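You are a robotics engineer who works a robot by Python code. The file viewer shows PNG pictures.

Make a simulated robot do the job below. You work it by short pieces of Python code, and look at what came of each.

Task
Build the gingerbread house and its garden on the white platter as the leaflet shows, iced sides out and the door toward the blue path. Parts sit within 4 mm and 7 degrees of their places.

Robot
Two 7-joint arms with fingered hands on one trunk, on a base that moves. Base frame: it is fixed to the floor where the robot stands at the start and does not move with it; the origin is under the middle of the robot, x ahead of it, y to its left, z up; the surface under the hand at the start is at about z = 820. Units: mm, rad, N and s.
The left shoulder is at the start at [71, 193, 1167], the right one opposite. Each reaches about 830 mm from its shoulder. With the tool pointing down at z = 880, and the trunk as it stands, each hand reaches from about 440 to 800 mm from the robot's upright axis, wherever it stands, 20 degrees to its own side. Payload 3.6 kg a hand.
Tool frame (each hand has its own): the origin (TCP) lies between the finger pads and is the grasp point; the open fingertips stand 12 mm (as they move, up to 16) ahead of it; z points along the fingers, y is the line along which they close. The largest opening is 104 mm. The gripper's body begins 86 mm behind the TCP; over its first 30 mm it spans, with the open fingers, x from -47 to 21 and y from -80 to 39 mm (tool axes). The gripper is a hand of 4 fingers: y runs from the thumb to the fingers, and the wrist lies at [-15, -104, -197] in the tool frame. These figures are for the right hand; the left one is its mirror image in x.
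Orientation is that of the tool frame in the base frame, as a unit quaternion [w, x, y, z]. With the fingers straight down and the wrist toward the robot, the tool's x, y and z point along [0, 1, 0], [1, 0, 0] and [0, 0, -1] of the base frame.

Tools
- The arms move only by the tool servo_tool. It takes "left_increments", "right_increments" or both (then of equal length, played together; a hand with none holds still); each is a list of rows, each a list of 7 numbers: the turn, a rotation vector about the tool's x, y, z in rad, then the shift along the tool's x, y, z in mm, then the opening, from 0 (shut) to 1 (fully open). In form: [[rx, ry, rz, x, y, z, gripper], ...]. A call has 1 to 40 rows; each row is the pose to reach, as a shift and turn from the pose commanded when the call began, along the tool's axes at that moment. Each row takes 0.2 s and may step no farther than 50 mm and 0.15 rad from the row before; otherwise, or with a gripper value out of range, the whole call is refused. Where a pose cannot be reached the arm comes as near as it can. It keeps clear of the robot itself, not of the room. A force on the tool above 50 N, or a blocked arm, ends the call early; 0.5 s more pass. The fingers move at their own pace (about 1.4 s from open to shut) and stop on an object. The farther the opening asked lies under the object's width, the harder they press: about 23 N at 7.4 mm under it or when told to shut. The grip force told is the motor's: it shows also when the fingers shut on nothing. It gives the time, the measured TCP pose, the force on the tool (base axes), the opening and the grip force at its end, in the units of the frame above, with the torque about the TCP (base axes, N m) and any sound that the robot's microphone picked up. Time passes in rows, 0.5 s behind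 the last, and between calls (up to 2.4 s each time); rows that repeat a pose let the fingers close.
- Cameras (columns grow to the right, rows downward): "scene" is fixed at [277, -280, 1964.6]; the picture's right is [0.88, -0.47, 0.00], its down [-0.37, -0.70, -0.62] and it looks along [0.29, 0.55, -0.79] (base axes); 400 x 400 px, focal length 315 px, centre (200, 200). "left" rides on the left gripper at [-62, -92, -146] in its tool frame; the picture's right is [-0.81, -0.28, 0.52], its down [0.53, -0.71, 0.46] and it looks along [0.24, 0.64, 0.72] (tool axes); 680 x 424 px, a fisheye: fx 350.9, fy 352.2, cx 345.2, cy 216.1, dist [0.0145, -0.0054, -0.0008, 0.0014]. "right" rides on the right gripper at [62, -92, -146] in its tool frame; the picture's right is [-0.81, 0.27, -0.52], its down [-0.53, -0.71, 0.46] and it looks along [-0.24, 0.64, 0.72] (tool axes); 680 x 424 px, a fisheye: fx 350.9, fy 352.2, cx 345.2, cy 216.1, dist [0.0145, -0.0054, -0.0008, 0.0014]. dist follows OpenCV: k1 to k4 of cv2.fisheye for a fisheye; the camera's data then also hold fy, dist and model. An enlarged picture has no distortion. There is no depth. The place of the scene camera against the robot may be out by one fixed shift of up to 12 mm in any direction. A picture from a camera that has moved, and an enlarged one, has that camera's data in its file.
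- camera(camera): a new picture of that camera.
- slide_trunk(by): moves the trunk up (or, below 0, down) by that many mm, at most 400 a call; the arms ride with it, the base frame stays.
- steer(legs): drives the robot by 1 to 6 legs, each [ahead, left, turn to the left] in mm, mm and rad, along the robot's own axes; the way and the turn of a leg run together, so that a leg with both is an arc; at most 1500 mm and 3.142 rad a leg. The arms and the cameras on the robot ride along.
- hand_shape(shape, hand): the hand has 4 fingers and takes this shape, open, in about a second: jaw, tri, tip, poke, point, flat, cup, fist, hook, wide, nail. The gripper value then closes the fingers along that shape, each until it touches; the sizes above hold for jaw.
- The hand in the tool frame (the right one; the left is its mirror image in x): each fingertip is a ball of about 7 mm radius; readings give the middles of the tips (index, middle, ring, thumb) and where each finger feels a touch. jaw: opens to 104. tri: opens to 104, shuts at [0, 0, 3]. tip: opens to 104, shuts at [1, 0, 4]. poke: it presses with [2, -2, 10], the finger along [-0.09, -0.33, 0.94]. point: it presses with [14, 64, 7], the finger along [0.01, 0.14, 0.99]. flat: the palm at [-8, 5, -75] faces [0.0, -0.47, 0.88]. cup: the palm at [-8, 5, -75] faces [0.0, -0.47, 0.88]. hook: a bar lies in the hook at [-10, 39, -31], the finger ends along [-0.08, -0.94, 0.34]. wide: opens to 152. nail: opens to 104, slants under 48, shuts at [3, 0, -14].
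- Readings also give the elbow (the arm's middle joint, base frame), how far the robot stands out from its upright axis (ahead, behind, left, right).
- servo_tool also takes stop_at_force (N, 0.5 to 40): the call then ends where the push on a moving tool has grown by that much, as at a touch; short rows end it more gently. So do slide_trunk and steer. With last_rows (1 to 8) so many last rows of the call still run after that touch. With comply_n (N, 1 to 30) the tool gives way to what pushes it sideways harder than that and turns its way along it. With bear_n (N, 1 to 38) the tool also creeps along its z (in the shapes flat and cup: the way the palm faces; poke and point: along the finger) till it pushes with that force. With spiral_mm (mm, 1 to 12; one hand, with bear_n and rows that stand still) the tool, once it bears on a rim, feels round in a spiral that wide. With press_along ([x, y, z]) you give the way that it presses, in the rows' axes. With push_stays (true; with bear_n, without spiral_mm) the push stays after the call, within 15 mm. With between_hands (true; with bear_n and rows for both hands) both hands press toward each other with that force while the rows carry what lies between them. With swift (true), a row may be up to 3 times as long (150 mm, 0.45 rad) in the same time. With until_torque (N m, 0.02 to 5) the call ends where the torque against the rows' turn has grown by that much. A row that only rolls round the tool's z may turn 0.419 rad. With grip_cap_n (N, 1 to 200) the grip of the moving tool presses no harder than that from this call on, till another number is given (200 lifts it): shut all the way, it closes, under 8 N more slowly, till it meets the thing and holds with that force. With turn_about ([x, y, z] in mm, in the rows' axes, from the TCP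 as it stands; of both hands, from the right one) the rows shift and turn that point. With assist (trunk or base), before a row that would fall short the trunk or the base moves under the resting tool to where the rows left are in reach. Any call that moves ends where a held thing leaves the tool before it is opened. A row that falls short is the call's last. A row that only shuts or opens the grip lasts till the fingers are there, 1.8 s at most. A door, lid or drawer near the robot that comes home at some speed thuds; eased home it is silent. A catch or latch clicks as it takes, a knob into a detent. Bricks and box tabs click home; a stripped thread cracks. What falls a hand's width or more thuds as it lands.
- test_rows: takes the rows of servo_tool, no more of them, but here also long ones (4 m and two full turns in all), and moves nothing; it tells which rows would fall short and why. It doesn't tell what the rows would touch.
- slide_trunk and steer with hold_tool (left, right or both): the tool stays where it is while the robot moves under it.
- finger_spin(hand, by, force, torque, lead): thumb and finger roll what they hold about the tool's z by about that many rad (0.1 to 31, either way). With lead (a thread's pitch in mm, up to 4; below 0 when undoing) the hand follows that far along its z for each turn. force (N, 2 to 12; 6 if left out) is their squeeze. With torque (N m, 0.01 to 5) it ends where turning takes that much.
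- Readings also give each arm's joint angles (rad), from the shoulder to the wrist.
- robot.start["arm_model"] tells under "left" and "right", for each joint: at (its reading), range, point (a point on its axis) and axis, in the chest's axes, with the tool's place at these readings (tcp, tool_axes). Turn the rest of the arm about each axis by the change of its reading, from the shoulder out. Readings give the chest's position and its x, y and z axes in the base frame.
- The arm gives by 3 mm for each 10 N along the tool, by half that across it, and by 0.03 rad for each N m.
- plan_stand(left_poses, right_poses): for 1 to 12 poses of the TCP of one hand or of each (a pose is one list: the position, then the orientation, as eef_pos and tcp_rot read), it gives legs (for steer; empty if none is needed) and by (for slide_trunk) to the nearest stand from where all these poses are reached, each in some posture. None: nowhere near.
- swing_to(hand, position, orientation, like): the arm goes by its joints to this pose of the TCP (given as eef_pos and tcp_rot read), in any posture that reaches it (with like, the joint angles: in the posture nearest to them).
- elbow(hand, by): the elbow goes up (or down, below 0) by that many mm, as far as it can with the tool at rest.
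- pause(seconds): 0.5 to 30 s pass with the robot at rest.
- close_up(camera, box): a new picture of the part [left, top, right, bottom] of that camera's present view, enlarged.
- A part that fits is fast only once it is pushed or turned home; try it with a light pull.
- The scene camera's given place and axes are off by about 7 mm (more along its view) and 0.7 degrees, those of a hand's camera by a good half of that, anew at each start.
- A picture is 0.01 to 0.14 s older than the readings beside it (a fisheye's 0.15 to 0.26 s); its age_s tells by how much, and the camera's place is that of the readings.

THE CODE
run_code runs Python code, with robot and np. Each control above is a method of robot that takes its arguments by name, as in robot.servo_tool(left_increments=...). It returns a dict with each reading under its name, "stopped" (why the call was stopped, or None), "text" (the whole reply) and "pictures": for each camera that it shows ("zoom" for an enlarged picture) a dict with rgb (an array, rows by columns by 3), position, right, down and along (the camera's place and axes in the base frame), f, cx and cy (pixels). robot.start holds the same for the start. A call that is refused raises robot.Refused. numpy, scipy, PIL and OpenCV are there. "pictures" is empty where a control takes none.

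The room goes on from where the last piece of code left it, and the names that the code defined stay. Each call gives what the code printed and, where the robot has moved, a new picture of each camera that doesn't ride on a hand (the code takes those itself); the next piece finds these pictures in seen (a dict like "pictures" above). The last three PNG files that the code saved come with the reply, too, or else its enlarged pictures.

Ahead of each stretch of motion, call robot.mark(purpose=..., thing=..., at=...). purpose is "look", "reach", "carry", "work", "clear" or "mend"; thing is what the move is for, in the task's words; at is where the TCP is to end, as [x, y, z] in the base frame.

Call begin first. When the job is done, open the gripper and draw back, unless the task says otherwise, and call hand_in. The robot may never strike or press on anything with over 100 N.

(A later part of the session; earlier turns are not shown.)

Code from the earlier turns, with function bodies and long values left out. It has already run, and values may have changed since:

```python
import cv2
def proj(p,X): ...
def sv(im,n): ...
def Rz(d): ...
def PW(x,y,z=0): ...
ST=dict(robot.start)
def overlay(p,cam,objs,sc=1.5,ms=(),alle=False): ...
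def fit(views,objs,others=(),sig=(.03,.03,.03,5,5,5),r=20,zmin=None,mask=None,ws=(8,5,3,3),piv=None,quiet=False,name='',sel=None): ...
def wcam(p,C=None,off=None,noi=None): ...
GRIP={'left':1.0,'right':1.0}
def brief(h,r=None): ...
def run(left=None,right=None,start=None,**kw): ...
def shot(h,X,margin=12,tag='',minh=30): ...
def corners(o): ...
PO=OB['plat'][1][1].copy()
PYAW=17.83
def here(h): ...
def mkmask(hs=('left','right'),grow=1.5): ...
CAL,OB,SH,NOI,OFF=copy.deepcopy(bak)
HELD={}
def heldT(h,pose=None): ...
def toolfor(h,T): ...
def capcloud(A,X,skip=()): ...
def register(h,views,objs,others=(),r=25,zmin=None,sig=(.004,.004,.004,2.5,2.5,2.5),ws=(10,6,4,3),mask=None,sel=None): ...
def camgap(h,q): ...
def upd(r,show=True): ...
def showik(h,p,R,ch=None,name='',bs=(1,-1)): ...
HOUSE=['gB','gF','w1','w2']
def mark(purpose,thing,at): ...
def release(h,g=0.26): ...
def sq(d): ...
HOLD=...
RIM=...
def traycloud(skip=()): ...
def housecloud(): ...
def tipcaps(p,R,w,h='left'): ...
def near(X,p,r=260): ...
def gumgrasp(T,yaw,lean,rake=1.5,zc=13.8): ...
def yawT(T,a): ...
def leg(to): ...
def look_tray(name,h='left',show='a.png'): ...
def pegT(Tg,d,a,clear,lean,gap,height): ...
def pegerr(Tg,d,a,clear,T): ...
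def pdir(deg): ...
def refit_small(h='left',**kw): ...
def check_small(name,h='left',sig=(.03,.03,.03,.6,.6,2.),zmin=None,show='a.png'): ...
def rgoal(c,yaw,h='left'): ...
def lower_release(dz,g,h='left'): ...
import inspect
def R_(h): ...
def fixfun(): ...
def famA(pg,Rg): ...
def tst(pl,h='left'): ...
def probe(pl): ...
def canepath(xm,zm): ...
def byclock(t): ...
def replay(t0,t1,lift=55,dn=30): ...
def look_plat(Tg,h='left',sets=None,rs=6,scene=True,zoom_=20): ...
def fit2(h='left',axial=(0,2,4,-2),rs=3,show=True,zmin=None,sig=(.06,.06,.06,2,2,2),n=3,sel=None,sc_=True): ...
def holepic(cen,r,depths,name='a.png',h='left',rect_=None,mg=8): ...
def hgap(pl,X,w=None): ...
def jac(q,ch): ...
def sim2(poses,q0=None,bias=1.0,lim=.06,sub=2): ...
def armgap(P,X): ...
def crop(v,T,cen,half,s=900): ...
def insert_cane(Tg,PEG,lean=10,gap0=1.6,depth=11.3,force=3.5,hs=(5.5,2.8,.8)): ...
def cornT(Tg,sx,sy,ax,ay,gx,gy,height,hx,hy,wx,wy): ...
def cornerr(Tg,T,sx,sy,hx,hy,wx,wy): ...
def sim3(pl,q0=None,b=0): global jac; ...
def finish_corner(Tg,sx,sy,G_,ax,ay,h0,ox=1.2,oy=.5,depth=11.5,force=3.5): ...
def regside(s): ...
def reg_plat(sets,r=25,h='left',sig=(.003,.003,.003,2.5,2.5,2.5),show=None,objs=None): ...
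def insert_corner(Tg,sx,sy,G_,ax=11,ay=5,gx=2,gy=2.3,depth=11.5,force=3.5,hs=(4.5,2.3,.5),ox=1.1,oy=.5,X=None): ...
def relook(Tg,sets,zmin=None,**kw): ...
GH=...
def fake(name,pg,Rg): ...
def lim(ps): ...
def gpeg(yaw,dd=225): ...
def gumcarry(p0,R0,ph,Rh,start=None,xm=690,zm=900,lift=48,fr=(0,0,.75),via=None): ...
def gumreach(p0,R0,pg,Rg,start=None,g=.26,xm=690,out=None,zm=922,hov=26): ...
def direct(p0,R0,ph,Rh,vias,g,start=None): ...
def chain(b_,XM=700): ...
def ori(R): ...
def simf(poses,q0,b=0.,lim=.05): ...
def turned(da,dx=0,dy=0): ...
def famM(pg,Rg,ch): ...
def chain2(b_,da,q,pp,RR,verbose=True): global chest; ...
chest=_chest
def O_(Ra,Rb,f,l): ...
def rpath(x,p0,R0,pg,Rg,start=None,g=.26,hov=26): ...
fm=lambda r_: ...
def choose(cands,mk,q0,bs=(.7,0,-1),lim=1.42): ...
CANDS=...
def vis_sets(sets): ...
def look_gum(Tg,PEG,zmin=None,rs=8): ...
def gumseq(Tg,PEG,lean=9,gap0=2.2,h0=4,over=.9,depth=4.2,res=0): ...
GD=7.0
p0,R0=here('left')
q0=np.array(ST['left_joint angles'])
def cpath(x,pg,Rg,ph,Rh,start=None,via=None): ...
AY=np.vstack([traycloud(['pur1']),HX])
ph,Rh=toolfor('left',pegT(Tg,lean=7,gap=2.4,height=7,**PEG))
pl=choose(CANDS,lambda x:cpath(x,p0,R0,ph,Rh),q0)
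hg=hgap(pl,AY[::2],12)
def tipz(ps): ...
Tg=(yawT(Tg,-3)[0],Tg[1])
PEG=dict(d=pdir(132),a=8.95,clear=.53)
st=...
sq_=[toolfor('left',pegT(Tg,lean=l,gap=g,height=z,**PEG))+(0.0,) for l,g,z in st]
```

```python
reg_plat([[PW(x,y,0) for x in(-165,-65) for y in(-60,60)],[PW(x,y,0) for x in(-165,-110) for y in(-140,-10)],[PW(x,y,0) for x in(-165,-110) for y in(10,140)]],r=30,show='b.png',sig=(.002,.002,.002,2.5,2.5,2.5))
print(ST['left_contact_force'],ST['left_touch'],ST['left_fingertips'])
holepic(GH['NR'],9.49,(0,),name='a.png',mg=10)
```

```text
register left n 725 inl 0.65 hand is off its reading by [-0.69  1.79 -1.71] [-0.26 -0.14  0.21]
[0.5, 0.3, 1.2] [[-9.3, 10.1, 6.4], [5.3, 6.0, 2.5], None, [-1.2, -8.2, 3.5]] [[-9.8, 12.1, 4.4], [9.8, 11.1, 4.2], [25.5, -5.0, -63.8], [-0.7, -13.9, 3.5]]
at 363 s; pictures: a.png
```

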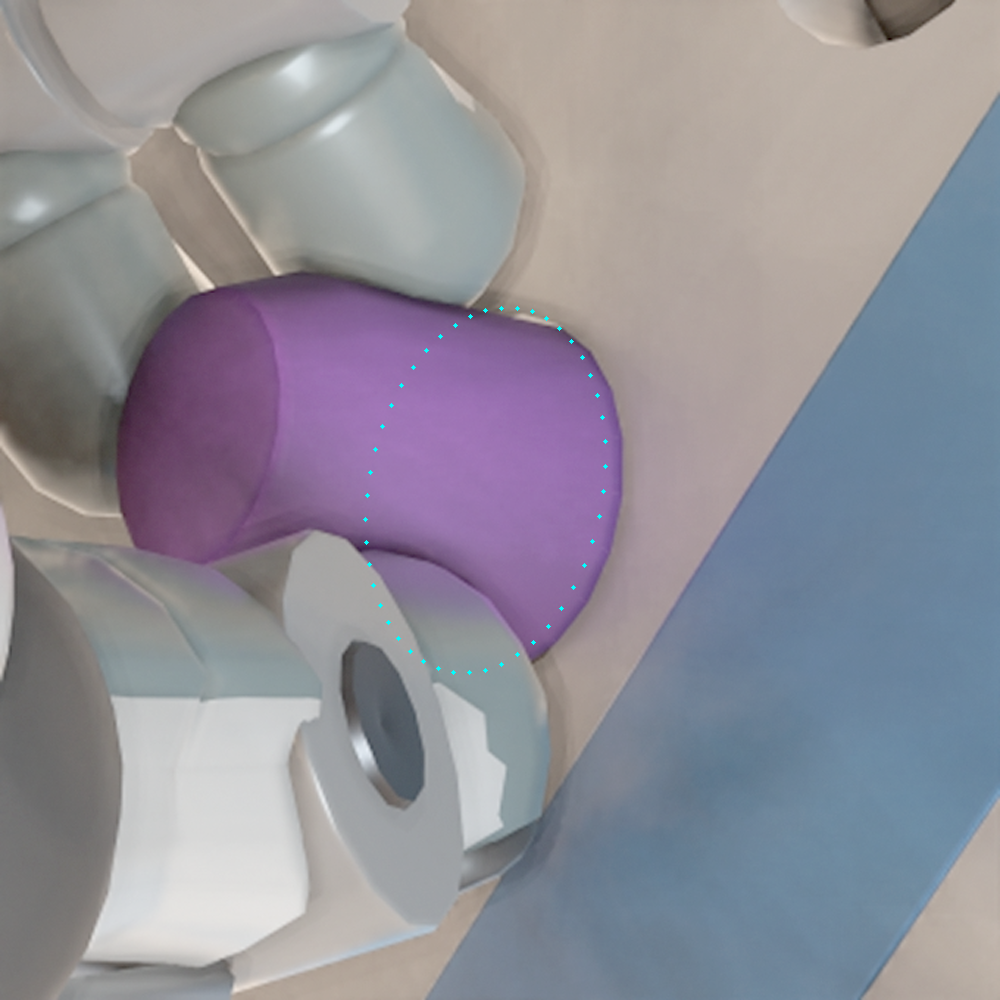

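```python
z=shot('left',np.array([PW(x,y,0) for x in(-165,-85) for y in(-70,50)]),margin=10); sv(overlay(z,wcam(z),[OB['plat'],OB['yel2']],1.7),'b.png')
T=refit_small('left',rs=5,show='a.png',others=[OB['yel2']]); pegerr(Tg,T=T,**PEG)
print('camgap',camgap('left',np.array(ST['left_joint angles'])))
```

```text
fit held pur1 n 36 of 37 med 0.17 inl 0.97 rot [-0.06  0.01 -0.15] t [ 0.03 -0.02 -0.03] sd [0.83 0.49 2.7 ] [0.66 0.63 0.72]
   axis in tool [ 0.36  0.06 -0.93] pinch point off [0.03 0.14 0.11] turned by [ 0.16  0.2  -0.79] tilt 1.8
   pinch centre in tool [0.87 2.54 3.5 ] touch y 2.71 -> shift along view 0.06
   low edge: gap 0.41 side 0.04 height -1.66 | lean along -1.7 across -0.6 yaw -0.3 | centre off [-0.12  0.07 -1.92]
camgap 64.30429859728001
at 363 s; pictures: b.png, a.png
```

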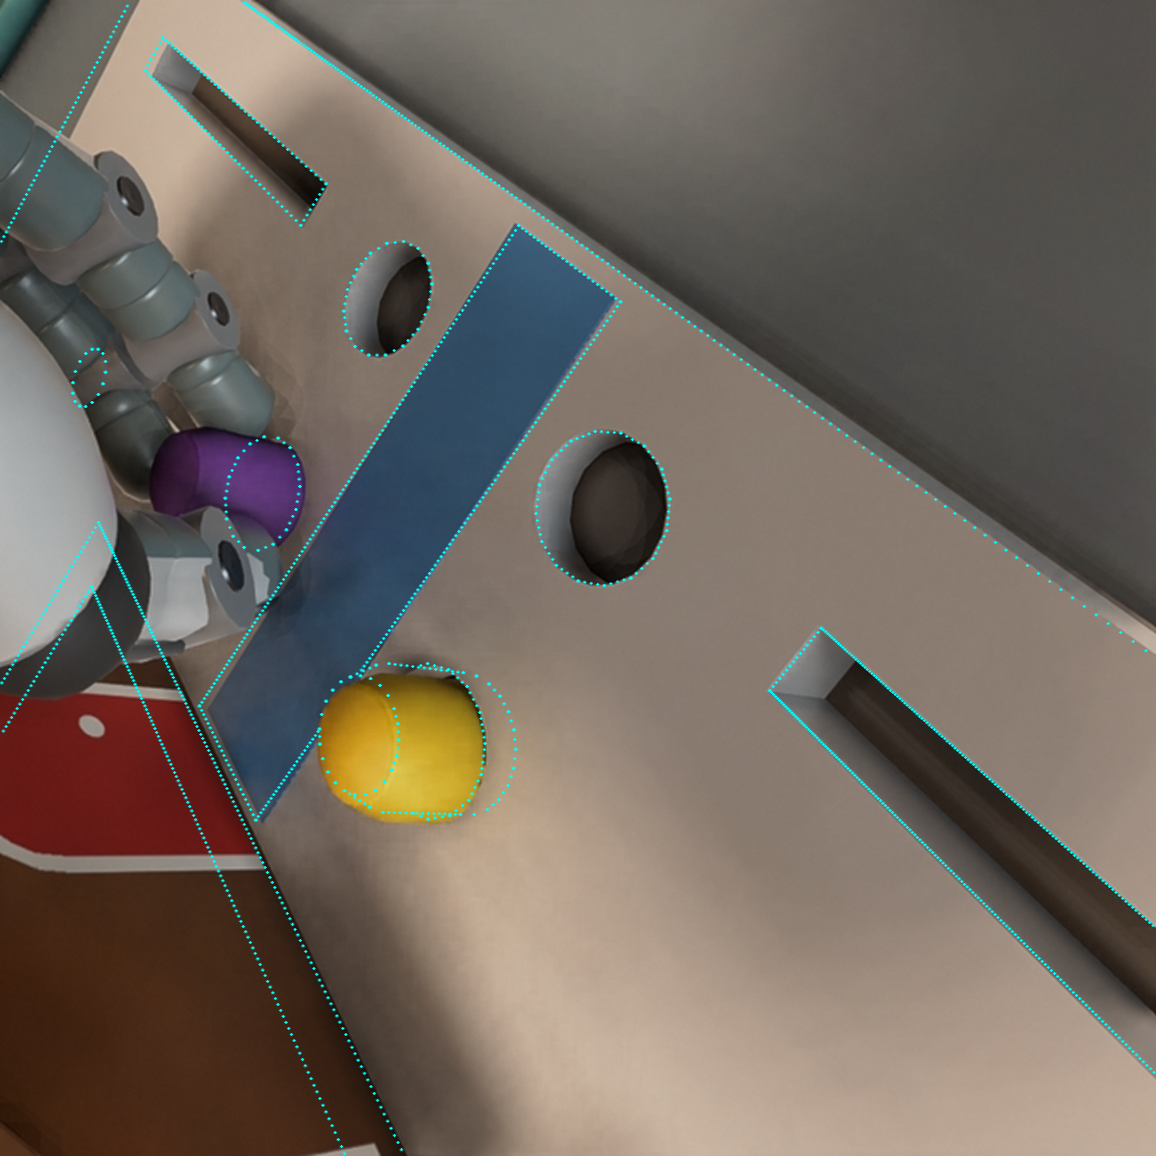

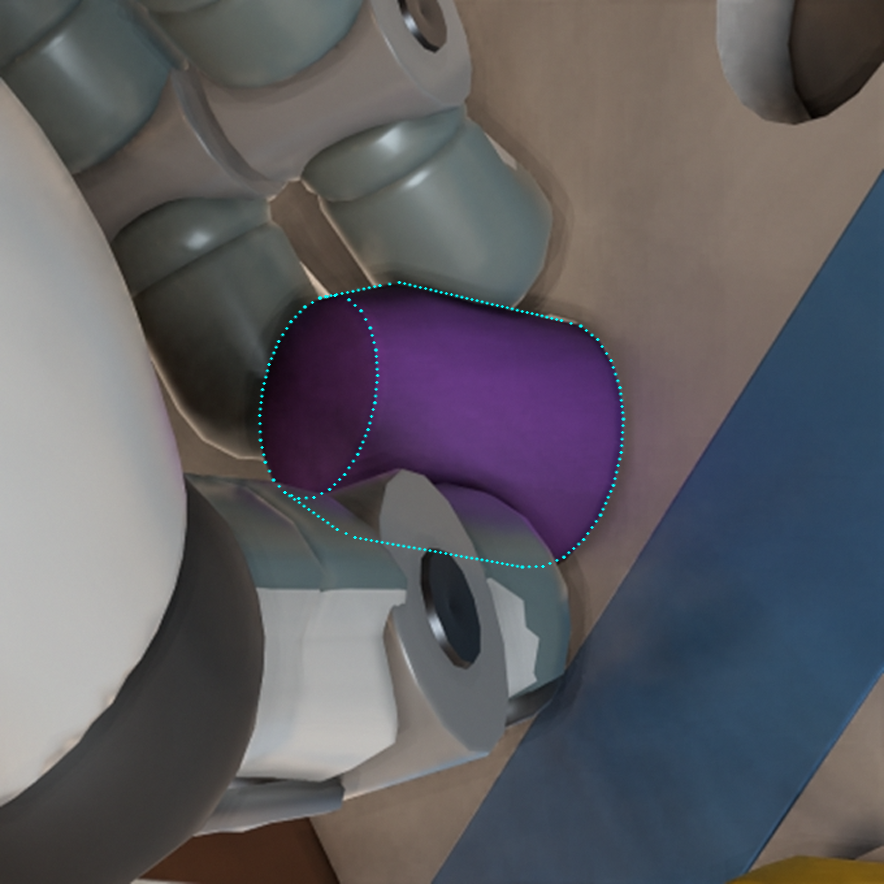

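```python
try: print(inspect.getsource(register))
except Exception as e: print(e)
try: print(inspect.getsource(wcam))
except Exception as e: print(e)
print(NOI.get(('left',ST['clock'])))
```

```text
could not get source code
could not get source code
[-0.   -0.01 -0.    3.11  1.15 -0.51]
at 363 s; pictures: none, as the robot has not moved
```

```python
import io,contextlib,re
def reg_best(sets,h='left',n=8,r=12,sig=(.003,.003,.003,2.5,2.5,2.5),objs=()):
    key=(h,ST['clock']); NOI.pop(key,None); zs=[shot(h,np.array(X),margin=12,tag='plat') for X in sets]; oth=[(v[1],heldT(k)) for k,v in HELD.items()]+[OB[n_] for n_ in HOUSE if n_ not in objs]; mk0=mkmask()
    def mk(cam,X,uv):
        L=(X-PO)@Rz(PYAW); return mk0(cam,X,uv)|(L[:,2]<-0.5)|((np.abs(L[:,0])<67)&(np.abs(L[:,1])<63)&(L[:,2]<.5))
    rng=np.random.default_rng(0); out=[]
    for i in range(n):
        NOI[key]=np.r_[0,0,0,rng.normal(size=3)*1.8*(i>0)]; buf=io.StringIO()
        with contextlib.redirect_stdout(buf):
            try: register(h,zs,[OB['plat']]+[OB[n_] for n_ in objs],others=oth,r=r if i%2 else 0,mask=mk,sig=sig)
            except Exception as e: continue
        s=buf.getvalue(); m=re.search(r'n (\d+) inl ([\d.]+)',s); out.append((int(m.group(1))*float(m.group(2)),NOI[key].copy(),s.strip()))
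    out.sort(key=lambda o:-o[0]); NOI[key]=out[0][1]; print(out[0][2],'| scores',[round(o[0]) for o in out]); return zs
zs_=reg_best([[PW(x,y,0) for x in(-165,-65) for y in(-60,60)],[PW(x,y,0) for x in(-165,-110) for y in(-160,-10)],[PW(x,y,0) for x in(-165,-110) for y in(10,140)]],n=10)
z=shot('left',np.array([PW(x,y,0) for x in(-165,-85) for y in(-70,50)]),margin=10); sv(overlay(z,wcam(z),[OB['plat'],OB['yel2']],1.7),'b.png')
T=refit_small('left',rs=4,show=None,others=[OB['yel2']]); pegerr(Tg,T=T,**PEG); holepic(GH['NR'],9.49,(0,),name='a.png',mg=10)
```

```text
register left n 796 inl 0.69 hand is off its reading by [-0.87  1.85 -1.25] [-0.35 -0.62  0.15] | scores [549, 494, 450, 444, 379, 371, 348, 242, 223, 208]
fit held pur1 n 36 of 37 med 0.12 inl 0.97 rot [-0.    0.01  0.  ] t [ 0.01 -0.01 -0.01] sd [0.82 0.48 2.69] [0.66 0.63 0.71]
   axis in tool [ 0.37  0.06 -0.93] pinch point off [0.01 0.02 0.03] turned by [ 0.07 -0.06 -0.02] tilt 1.4
   pinch centre in tool [0.9  2.6  3.59] touch y 2.71 -> shift along view -0.01
   low edge: gap 0.37 side 0.04 height -1.26 | lean along -1.3 across -0.4 yaw -0.3 | centre off [-0.14  0.1  -1.47]
at 363 s; pictures: b.png, a.png
```

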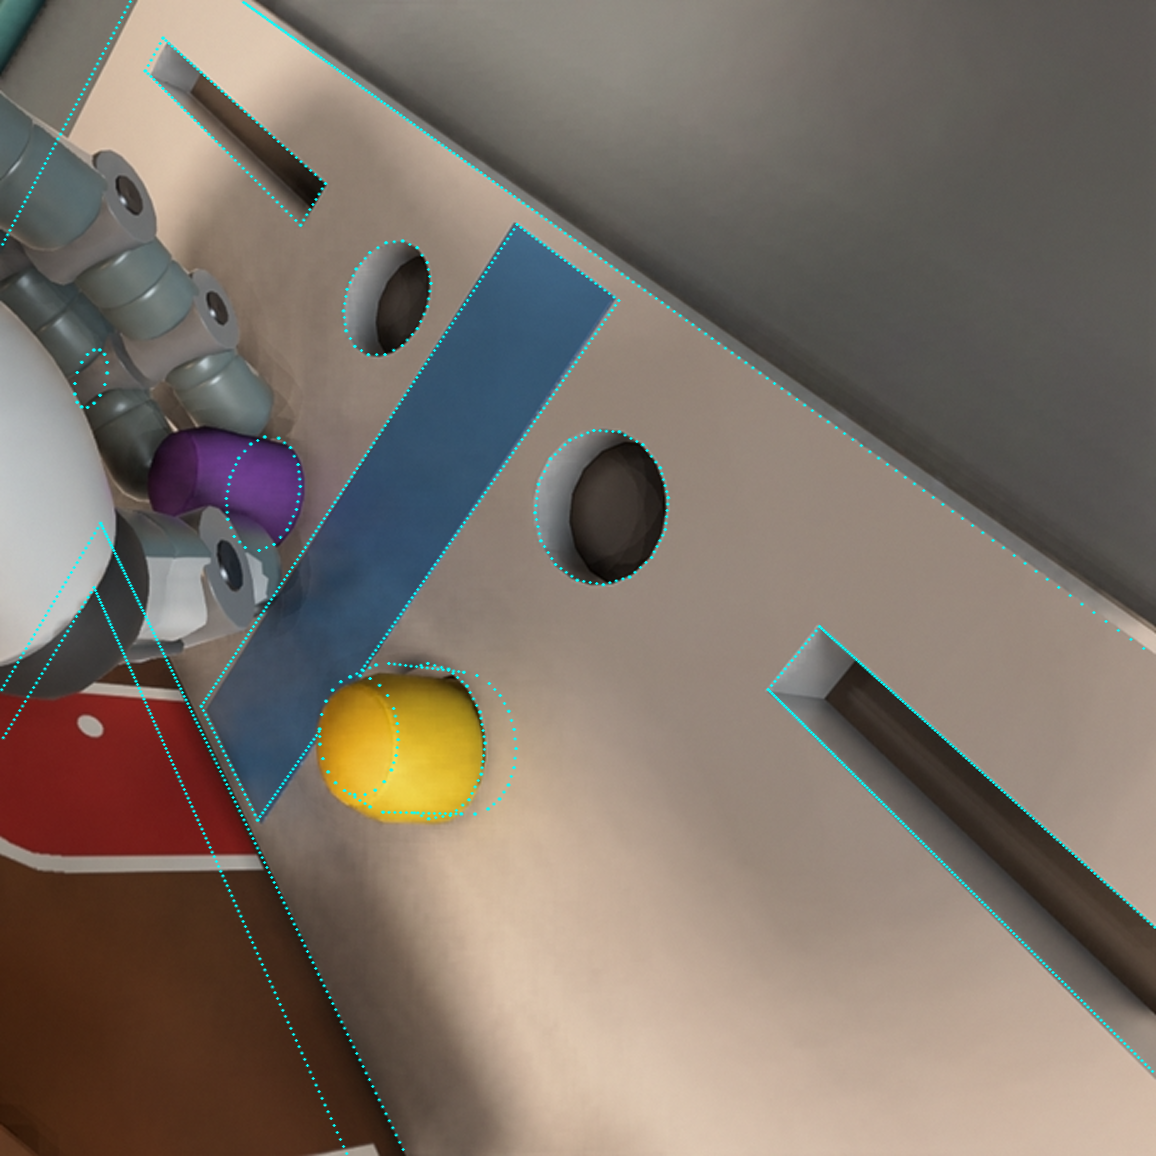

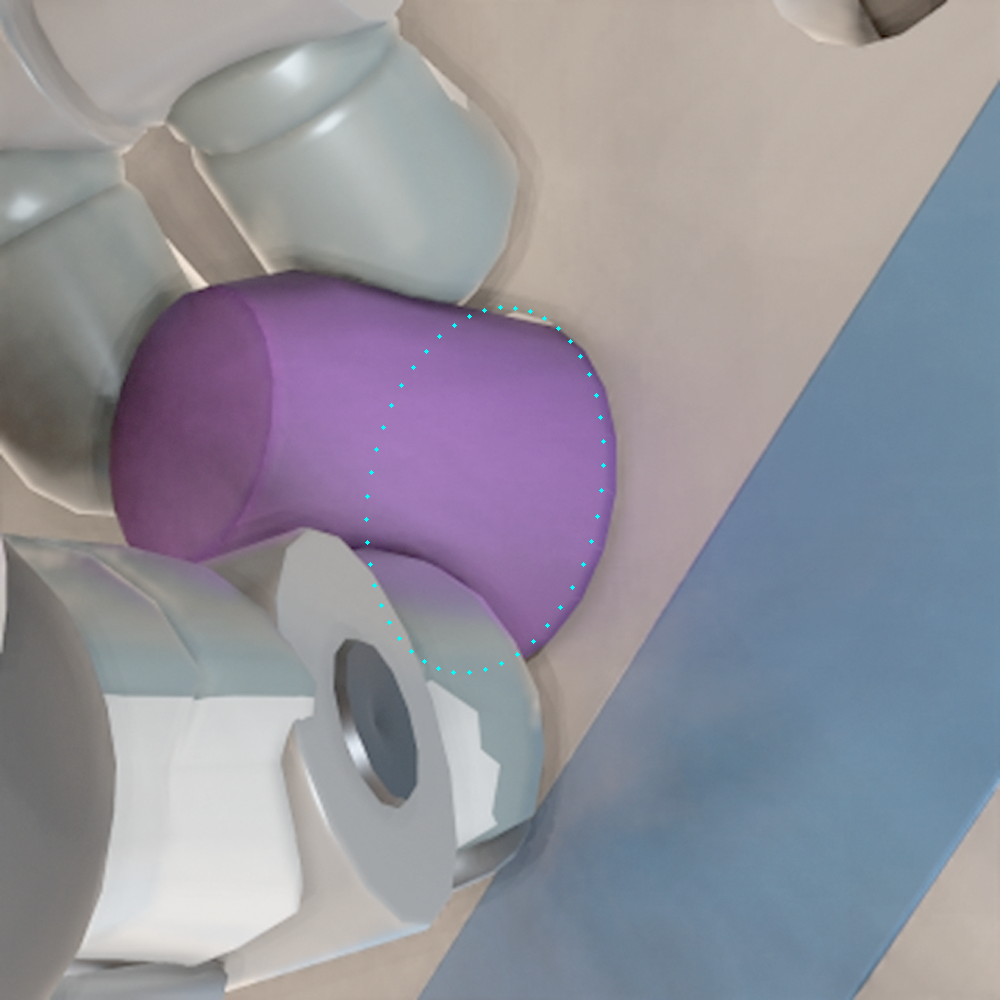

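```python
SS=[[PW(x,y,0) for x in(-165,-65) for y in(-60,60)],[PW(x,y,0) for x in(-165,-110) for y in(-160,-10)],[PW(x,y,0) for x in(-165,-110) for y in(10,140)]]
zs_=reg_best(SS,n=6,sig=(.03,.03,.03,4,4,4),r=20)
z=shot('left',np.array([PW(x,y,0) for x in(-165,-85) for y in(-70,50)]),margin=10); sv(overlay(z,wcam(z),[OB['plat'],OB['yel2']],1.7),'b.png'); print(z.get('age_s'))
zs=shot('scene',corners(OB['plat']),margin=4); fit([(zs,wcam(zs))],[OB['plat']],others=[OB[n] for n in HOUSE],r=8,ws=(5,3,3),sig=(1e-4,1e-4,.03,3,3,.01),name='plat scene',mask=mkmask())
sv(overlay(zs,wcam(zs),[OB['plat']],2.6),'a.png')
```

```text
register left n 806 inl 0.93 hand is off its reading by [-0.78  1.22 -1.28] [-0.9  -1.82 -0.07] | scores [750, 727, 638, 299, 159, 130]
0.254
fit plat scene n 202 of 206 med 0.09 inl 0.94 rot [ 0.   -0.   -0.01] t [-0.03 -0.05  0.  ] sd [0.01 0.01 0.12] [0.24 0.32 0.01]
at 363 s; pictures: b.png, a.png
```

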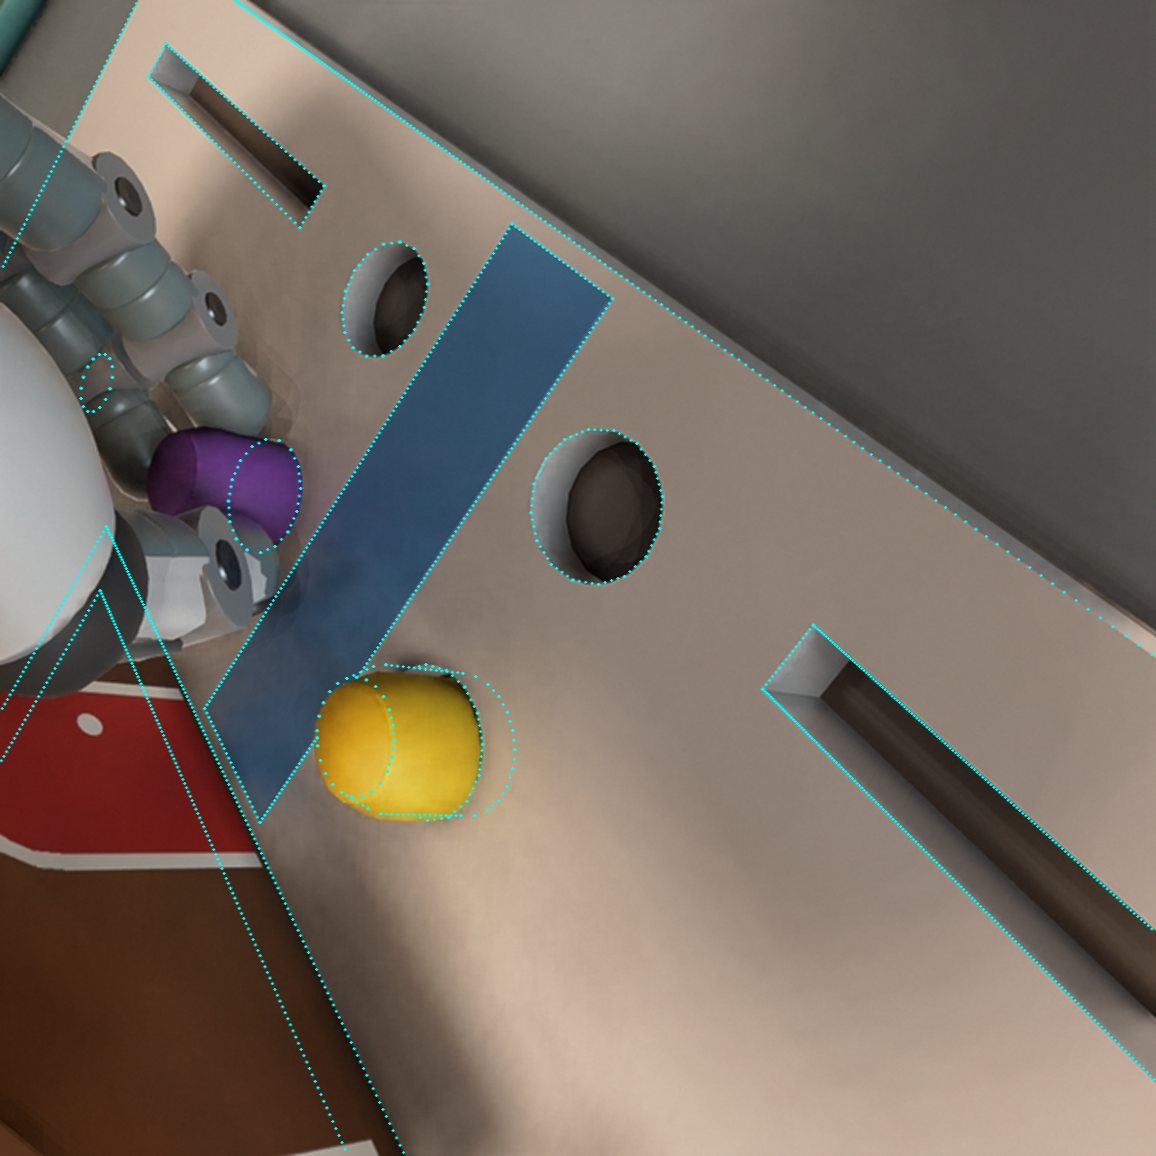

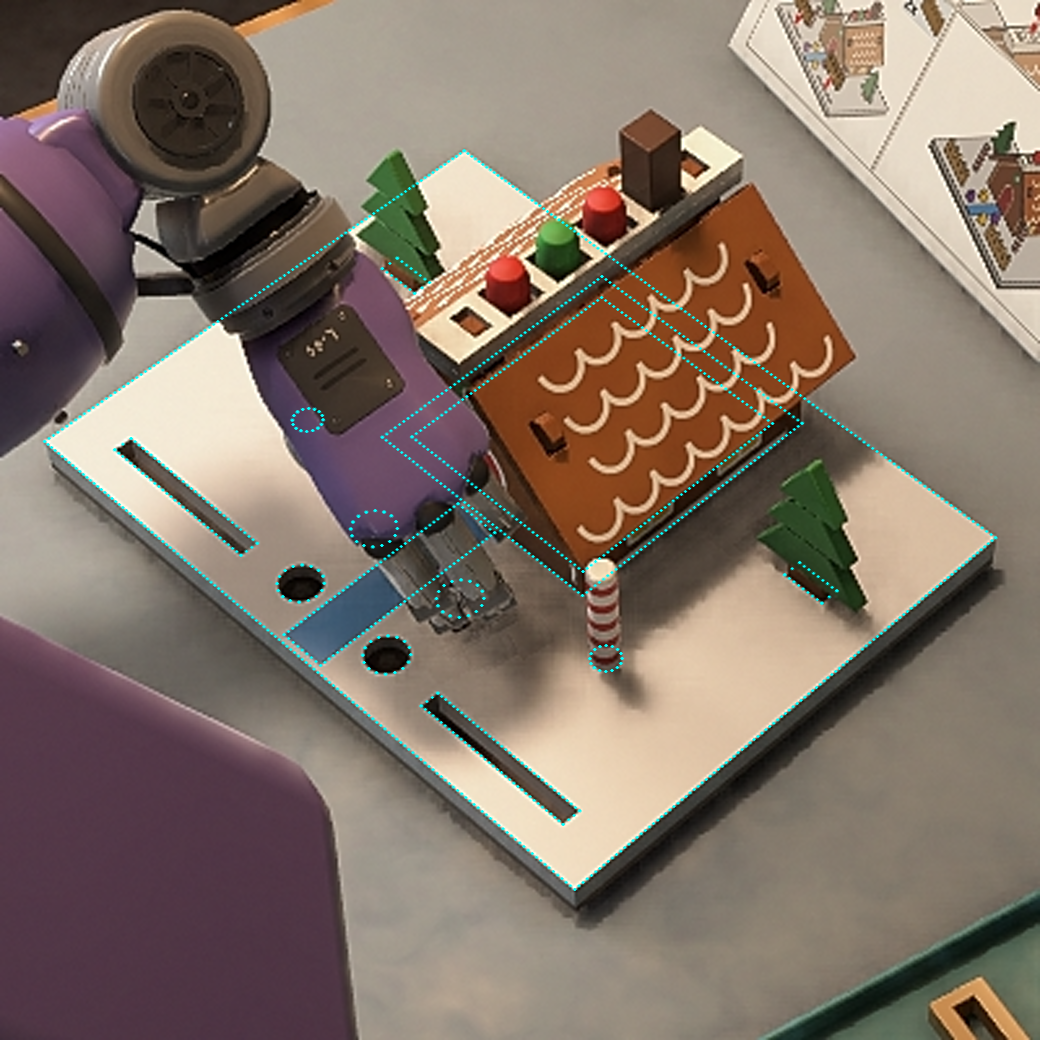

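```python
r=upd(robot.pause(seconds=.5)); brief('left'); print(ST.get('left_mean force'),ST['left_touch'])
reg_plat(SS); T=refit_small('left',rs=4,show=None,others=[OB['yel2']],zmin=837.6); pegerr(Tg,T=T,**PEG)
holepic(GH['NR'],9.49,(0,),name='a.png',mg=10)
z=shot('left',corners(('gum',T)),margin=22,minh=50); sv(overlay(z,wcam(z),[('gum',T),OB['plat']],1.4),'b.png')
```

```text
left pos [586.59 541.31 855.03] F [0.6, 0.6, 1.7] T [-0.04, -0.02, -0.02] w 10.7 gf 7.4 q [-0.31  0.66  1.32  1.53  1.74 -1.66 -1.86] elb [268.6, 546.2, 996.0]
[0.27, -0.01, 1.9] [[-9.0, 8.7, 6.8], [4.9, 5.8, 2.6], None, [-1.1, -8.3, 3.2]]
register left n 771 inl 0.94 hand is off its reading by [-0.44  1.03 -1.76] [ 0.03  0.03 -0.13]
fit held pur1 n 14 of 16 med 0.14 inl 1.00 rot [ 0.16 -0.11  0.08] t [ 0.02  0.01 -0.  ] sd [1.34 3.09 3.18] [0.92 0.86 0.94]
   axis in tool [ 0.34  0.06 -0.94] pinch point off [-0.56 -0.04  0.29] turned by [-0.45  1.66  0.33] tilt 0.4
   pinch centre in tool [0.33 2.55 3.82] touch y 2.03 -> shift along view -0.38
   low edge: gap 0.67 side 0.61 height -2.20 | lean along -0.4 across 0.1 yaw -0.9 | centre off [-0.36 -0.51 -2.27]
at 363 s; pictures: scene, a.png, b.png
```

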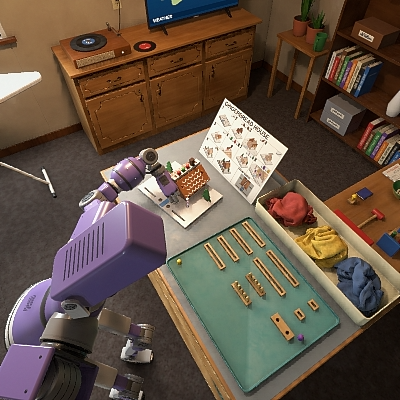

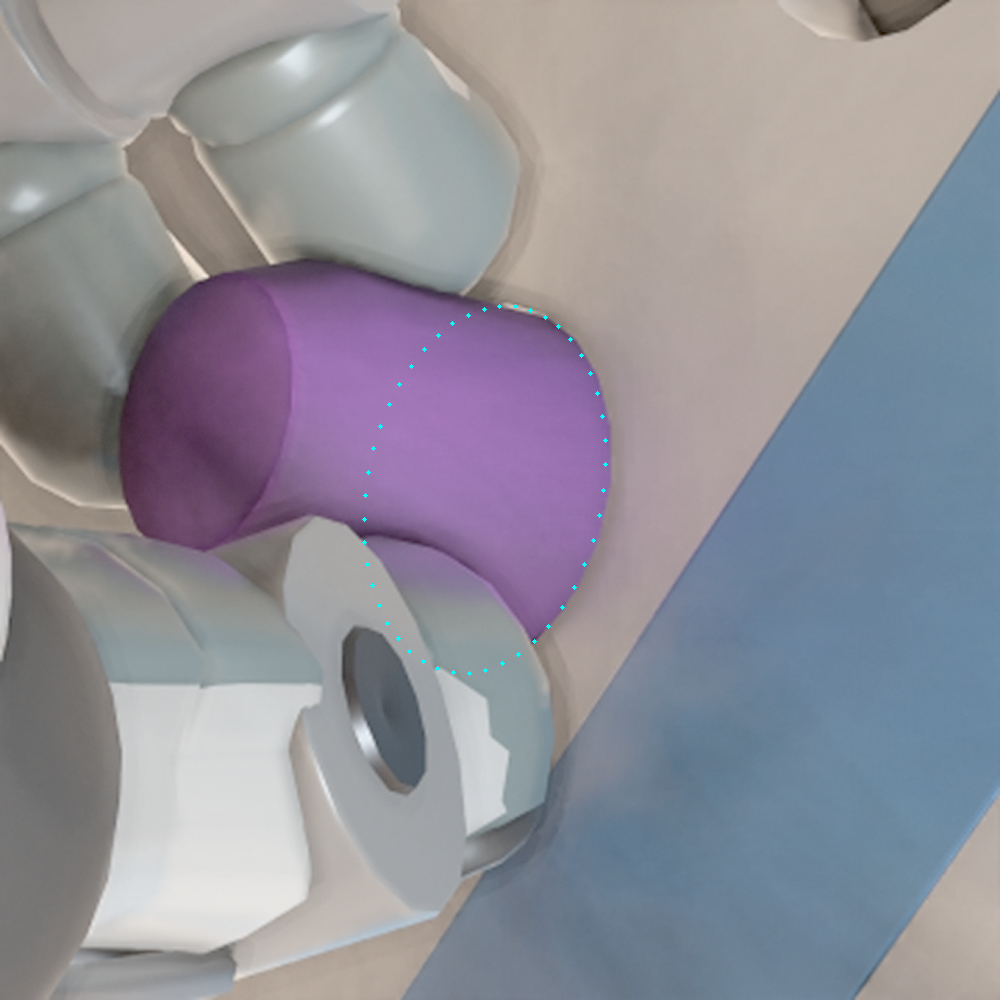

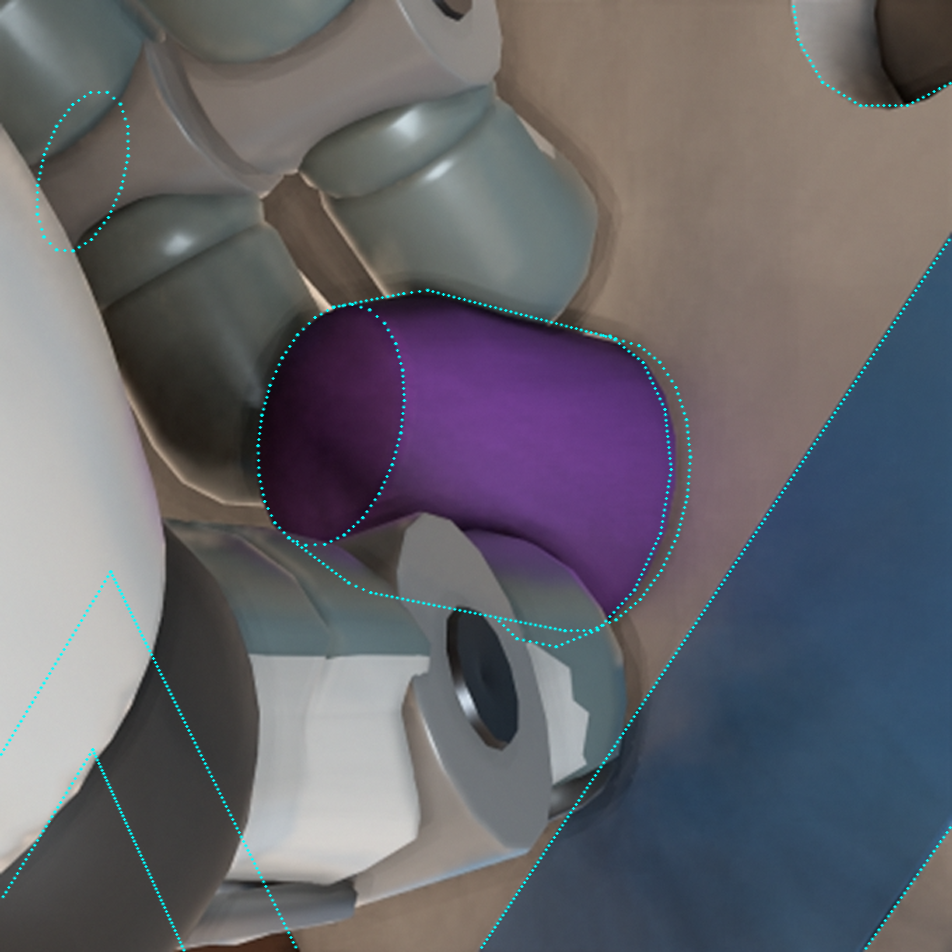

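```python
def release2(g=.24,up=0.0,h='left'):
    p,R=here(h); d_=list(R.T@np.array([0,0,up])); r=upd(robot.servo_tool(**{h+'_increments':[[0,0,0,0,0,0,g],[0,0,0]+d_+[g]]})); GRIP[h]=g; HELD.pop(h,None)
    print('t',r['clock'],r['stopped'],'w',r[h+'_gripper_width'],'touch',r.get(h+'_touch'),'F',r[h+'_contact_force'])
mark('clear','purple gumdrop',here('left')[0]+[0,0,32]); release('left',.24)
OB['pur1']=('gum',(np.eye(3),GH['NR']-[0,0,GD])); HOUSE.append('pur1'); HX=housecloud()
reg_plat(SS); check_small('pur1',zmin=838)
p0,R0=here('left'); q0=np.array(ST['left_joint angles']); CH=chest(); AX=np.vstack([traycloud(),HX])
for yaw,lean in((-50,0),(-65,0),(-80,0),(-65,8),(-80,8),(-95,0)):
    pg,Rg=gumgrasp(OB['pur2'][1],yaw,lean,rake=0,zc=15); print(yaw,lean,'grasp gap',hgap([(pg,Rg,.26)],traycloud(['pur2'])))
    for x in([690,895,0,.3,.8,0,0,0],[690,895,0,.1,.4,0,0,0]):
        pl0=rpath(x,p0,R0,pg,Rg); print('   ',x,*[fm(simf(pl0+[(pg,Rg)],q0,b)) for b in(.7,0,-1)],min(hgap(pl0,AX[::2])[2:]))
```

```text
released: w 23.7 touch None F [-0.1, -0.5, -0.4]
register left n 772 inl 0.95 hand is off its reading by [-0.44  0.75 -0.83] [-0.03  0.04 -0.03]
fit pur1 n 47 of 49 med 0.23 inl 0.87 rot [ 0.4   0.03 -0.02] t [0.35 0.22 0.84] sd [0.54 0.44 1.66] [0.42 0.42 0.41]
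   pur1 off its place by [0.4  0.1  0.84] tilt 0.4
-50 0 grasp gap [-3]
    [690, 895, 0, 0.3, 0.8, 0, 0, 0] (q1 1.47 mq2 1.27 mg 0.31 ez 1002) (q1 1.50 mq2 1.40 mg 0.32 ez 1010) (q1 -0.93 mq2 2.93 mg -0.37 ez 1180) 17
    [690, 895, 0, 0.1, 0.4, 0, 0, 0] (q1 1.46 mq2 1.23 mg 0.31 ez 999) (q1 1.49 mq2 1.34 mg 0.32 ez 1007) (q1 -0.92 mq2 2.95 mg -0.38 ez 1183) 17
-65 0 grasp gap [0]
    [690, 895, 0, 0.3, 0.8, 0, 0, 0] (q1 1.51 mq2 1.32 mg 0.31 ez 1014) (q1 1.54 mq2 1.37 mg 0.32 ez 1021) (q1 -0.96 mq2 2.92 mg -0.35 ez 1171) 17
    [690, 895, 0, 0.1, 0.4, 0, 0, 0] (q1 1.50 mq2 1.26 mg 0.31 ez 1011) (q1 1.53 mq2 1.37 mg 0.32 ez 1019) (q1 -0.96 mq2 2.92 mg -0.35 ez 1170) 17
-80 0 grasp gap [4]
    [690, 895, 0, 0.3, 0.8, 0, 0, 0] (q1 1.59 mq2 1.35 mg 0.31 ez 1034) (q1 1.60 mq2 1.32 mg 0.32 ez 1038) (q1 -1.03 mq2 2.94 mg -0.37 ez 1152) 17
    [690, 895, 0, 0.1, 0.4, 0, 0, 0] (q1 1.58 mq2 1.28 mg 0.31 ez 1032) (q1 1.60 mq2 1.38 mg 0.32 ez 1038) (q1 -1.05 mq2 2.92 mg -0.35 ez 1146) 17
-65 8 grasp gap [-1]
    [690, 895, 0, 0.3, 0.8, 0, 0, 0] (q1 1.48 mq2 1.28 mg 0.31 ez 1004) (q1 1.51 mq2 1.41 mg 0.32 ez 1012) (q1 -0.93 mq2 2.94 mg -0.37 ez 1180) 16
    [690, 895, 0, 0.1, 0.4, 0, 0, 0] (q1 1.47 mq2 1.24 mg 0.31 ez 1002) (q1 1.50 mq2 1.35 mg 0.32 ez 1010) (q1 -0.84 mq2 3.08 mg -0.51 ez 1203) 16
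-80 8 grasp gap [4]
    [690, 895, 0, 0.3, 0.8, 0, 0, 0] (q1 1.52 mq2 1.32 mg 0.31 ez 1015) (q1 1.54 mq2 1.38 mg 0.32 ez 1022) (q1 -0.97 mq2 2.91 mg -0.35 ez 1170) 16
    [690, 895, 0, 0.1, 0.4, 0, 0, 0] (q1 1.51 mq2 1.26 mg 0.31 ez 1013) (q1 1.54 mq2 1.36 mg 0.32 ez 1020) (q1 -0.98 mq2 2.90 mg -0.33 ez 1165) 16
-95 0 grasp gap [4]
    [690, 895, 0, 0.3, 0.8, 0, 0, 0] (q1 1.84 mq2 1.36 mg 0.03 ez 1093) (q1 1.84 mq2 1.44 mg 0.04 ez 1094) (q1 -1.25 mq2 3.14 mg -0.57 ez 1100) 17
    [690, 895, 0, 0.1, 0.4, 0, 0, 0] (q1 1.84 mq2 1.29 mg 0.03 ez 1093) (q1 1.84 mq2 1.38 mg 0.04 ez 1094) (q1 -1.25 mq2 3.14 mg -0.57 ez 1099) 17
at 365 s; pictures: scene, a.png
```

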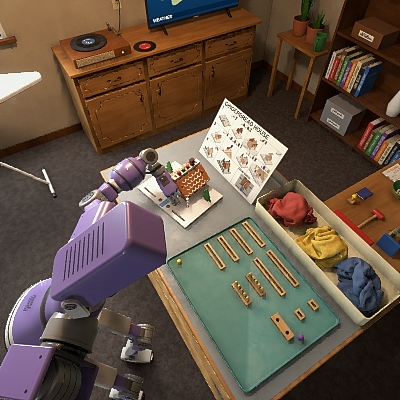

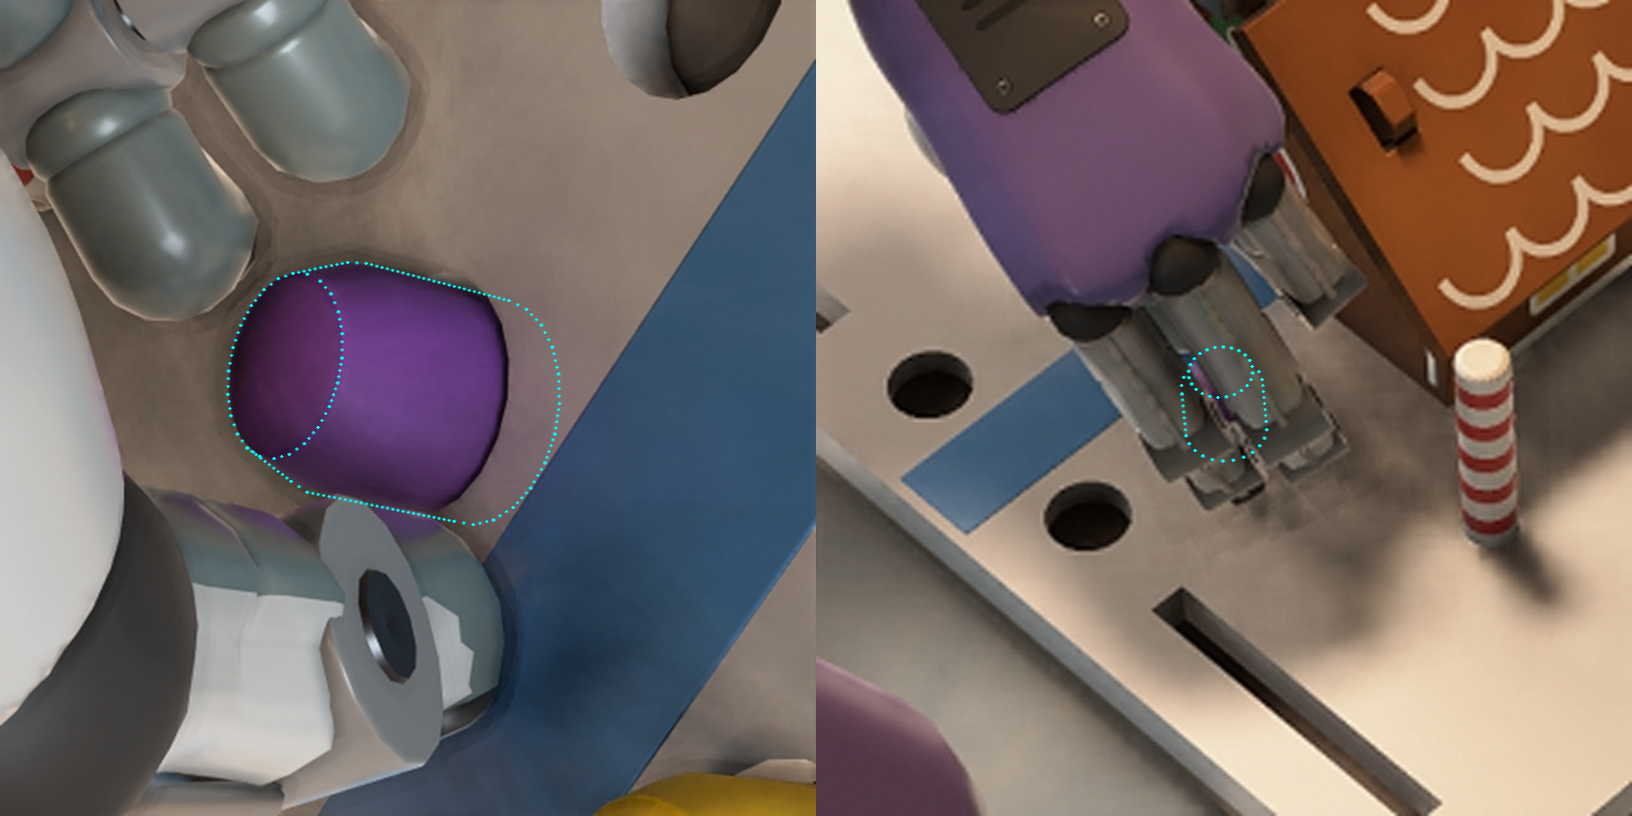

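```python
for yaw in(-75,-82,-88,-95,-105):
    o=[]
    for g_ in(.26,.22):
        pg,Rg=gumgrasp(OB['pur2'][1],yaw,0,rake=0,zc=15); C_=tipcaps(pg,Rg,104*g_); o.append([round(capcloud(C_,near(X,pg))[0],1) for X in(HOLD,RIM)])
    showik('left',pg,Rg,name='%d %s'%(yaw,o),bs=(-1,))
zs=shot('scene',np.vstack([corners(OB['pur2']),corners(OB['pur2'])+[-40,-40,0],corners(OB['pur2'])+[30,40,0]]),margin=3,minh=20); im=overlay(zs,wcam(zs),[OB['pur2']],2.4)
for X,col in((HOLD,(255,0,0)),(RIM,(255,255,0))):
    for u in proj(wcam(zs),near(X,OB['pur2'][1][1],90)): cv2.circle(im,(int(u[0]*2.4),int(u[1]*2.4)),2,col,-1)
sv(im,'a.png')
```

```text
-75 [[2.5, 4.7], [2.9, 6.2]] left ext 575 | q6-1: n 46 margin 0.74 q [ 1.85  0.33 -1.54  0.81  1.61 -0.76 -0.27] elbow [ 555.  163. 1093.] camgap 93
-82 [[4.8, 5.2], [5.0, 6.7]] left ext 584 | q6-1: n 57 margin 0.66 q [ 1.73  0.27 -1.15  0.69  1.43 -0.94 -0.53] elbow [ 542.  150. 1067.] camgap 91
-88 [[6.9, 4.4], [6.8, 6.0]] left ext 593 | q6-1: n 55 margin 0.52 q [ 1.68  0.16 -0.77  0.56  1.19 -1.08 -0.78] elbow [ 526.  128. 1059.] camgap 85
-95 [[9.3, 3.8], [9.0, 5.4]] left ext 604
-105 [[12.7, 3.3], [12.1, 4.8]] left ext 621
at 365 s; pictures: a.png
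```

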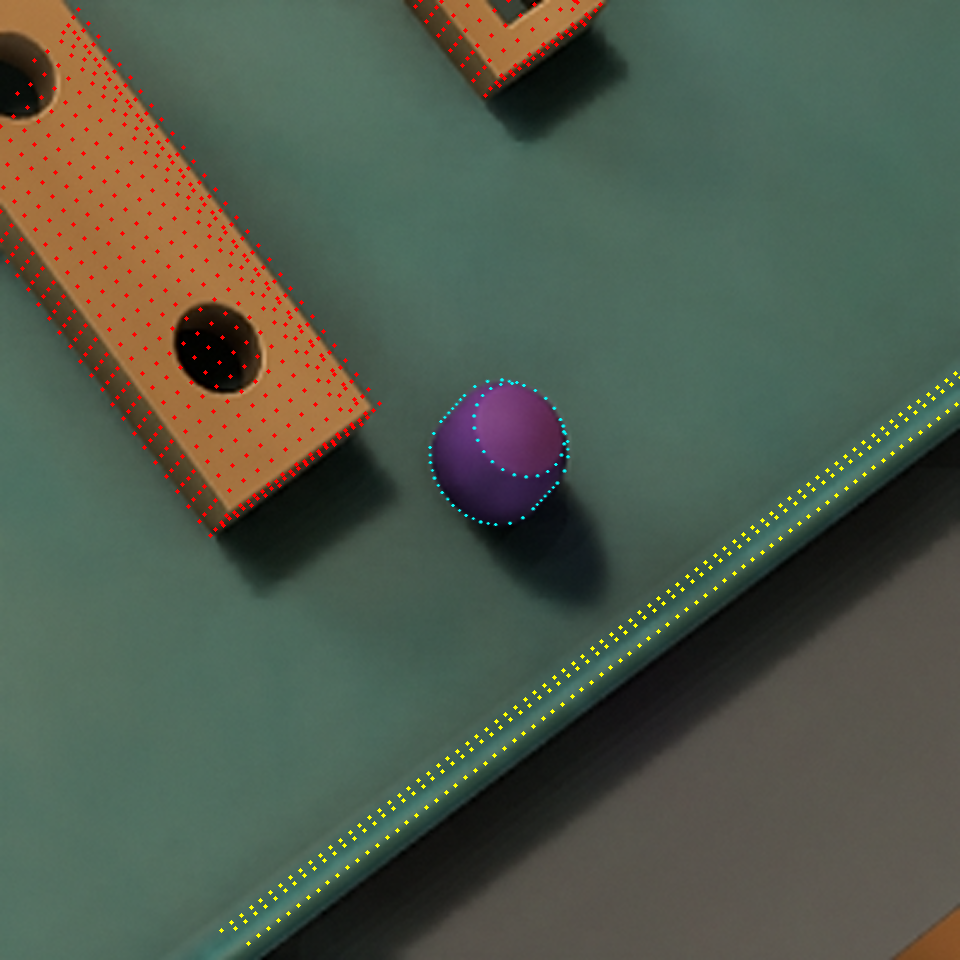

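```python
pg,Rg=gumgrasp(OB['pur2'][1],-84,8,rake=0,zc=15); print(hgap([(pg,Rg,.23)],traycloud(['pur2'])))
def rpath2(x):
    pl=rpath(x,p0,R0,pg,Rg,g=.24); return pl
pl0=choose([[690,892,0,.1,.4,0,0,0],[670,888,0,0,.3,0,0,0],[650,885,0,0,.3,0,0,0],[650,885,0,0,.2,3,5,3]],lambda x:rpath2(x)+[(pg,Rg,.24)],q0,bs=(.7,0,-.8),lim=1.4)[:-1]
d=sim2(pl0+[(pg,Rg)],bias=0); hg=hgap(pl0,AX[::2]); t_=tst(pl0+[(pg,Rg,.24)])
print(sq(d),hg,[armgap(P,AX[::3]) for P in d['P'][::3]],t_); assert min(hg[2:])>=12 and t_.startswith('every')
mark('reach','purple gumdrop',pg); run(left=pl0)
look_tray('pur2')
```

```text
[5]
    [690, 892, 0, 0.1, 0.4, 0, 0, 0] (q1 1.52 mq2 1.24 mg 0.31 ez 1017) (q1 1.55 mq2 1.34 mg 0.32 ez 1024) (q1 1.56 mq2 1.55 mg 0.33 ez 1026) 
    [670, 888, 0, 0, 0.3, 0, 0, 0] (q1 1.51 mq2 1.16 mg 0.31 ez 1015) (q1 1.54 mq2 1.25 mg 0.32 ez 1022) (q1 1.57 mq2 1.37 mg 0.33 ez 1029) OK
q [ 1.54  0.21 -0.71  0.88  0.9  -1.07 -0.54] err 0.0 marg 0.32 step 0.38 cam 49 q6 0.96 elb 991 ext (363, 568) [8, 23, 42, 46, 56, 76, 54, 50, 48, 51, 57, 36, 32, 34, 36, 54, 60, 54, 38, 21, 16, 16, 16] [81, 112, 110, 127, 115, 108, 134, 124] every row is in reach
t 369.6 rows 23 stopped: None left_mean force: [-0.4, -0.2, -0.47] | right_mean force: [0.04, 0.43, 0.06] | left joints allow a turn about the tool's z of: [0.349, -1.745]
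left pos [ 716.13 -185.25  864.55] F [-0.1, 0.3, 0.2] T [-0.04, 0.02, 0.0] w 23.3 gf 0.0 q [ 1.57  0.21 -0.68  0.92  0.88 -1.13 -0.52] elb [525.8, 152.7, 1026.9]
   off target [ 0.33 -1.25 -2.71] [ 0.16  0.16 -0.  ]
register left n 64 inl 0.94 hand is off its reading by [-0.97 -1.25  1.07] [-0.    0.01 -0.  ]
fit pur2 (with ) n 68 of 68 med 0.35 inl 0.94 rot [-0. -0. -0.] t [-0.    0.01  0.  ] sd [0.01 0.01 0.01] [0.06 0.06 0.01]
at 370 s; pictures: scene, a.png
```

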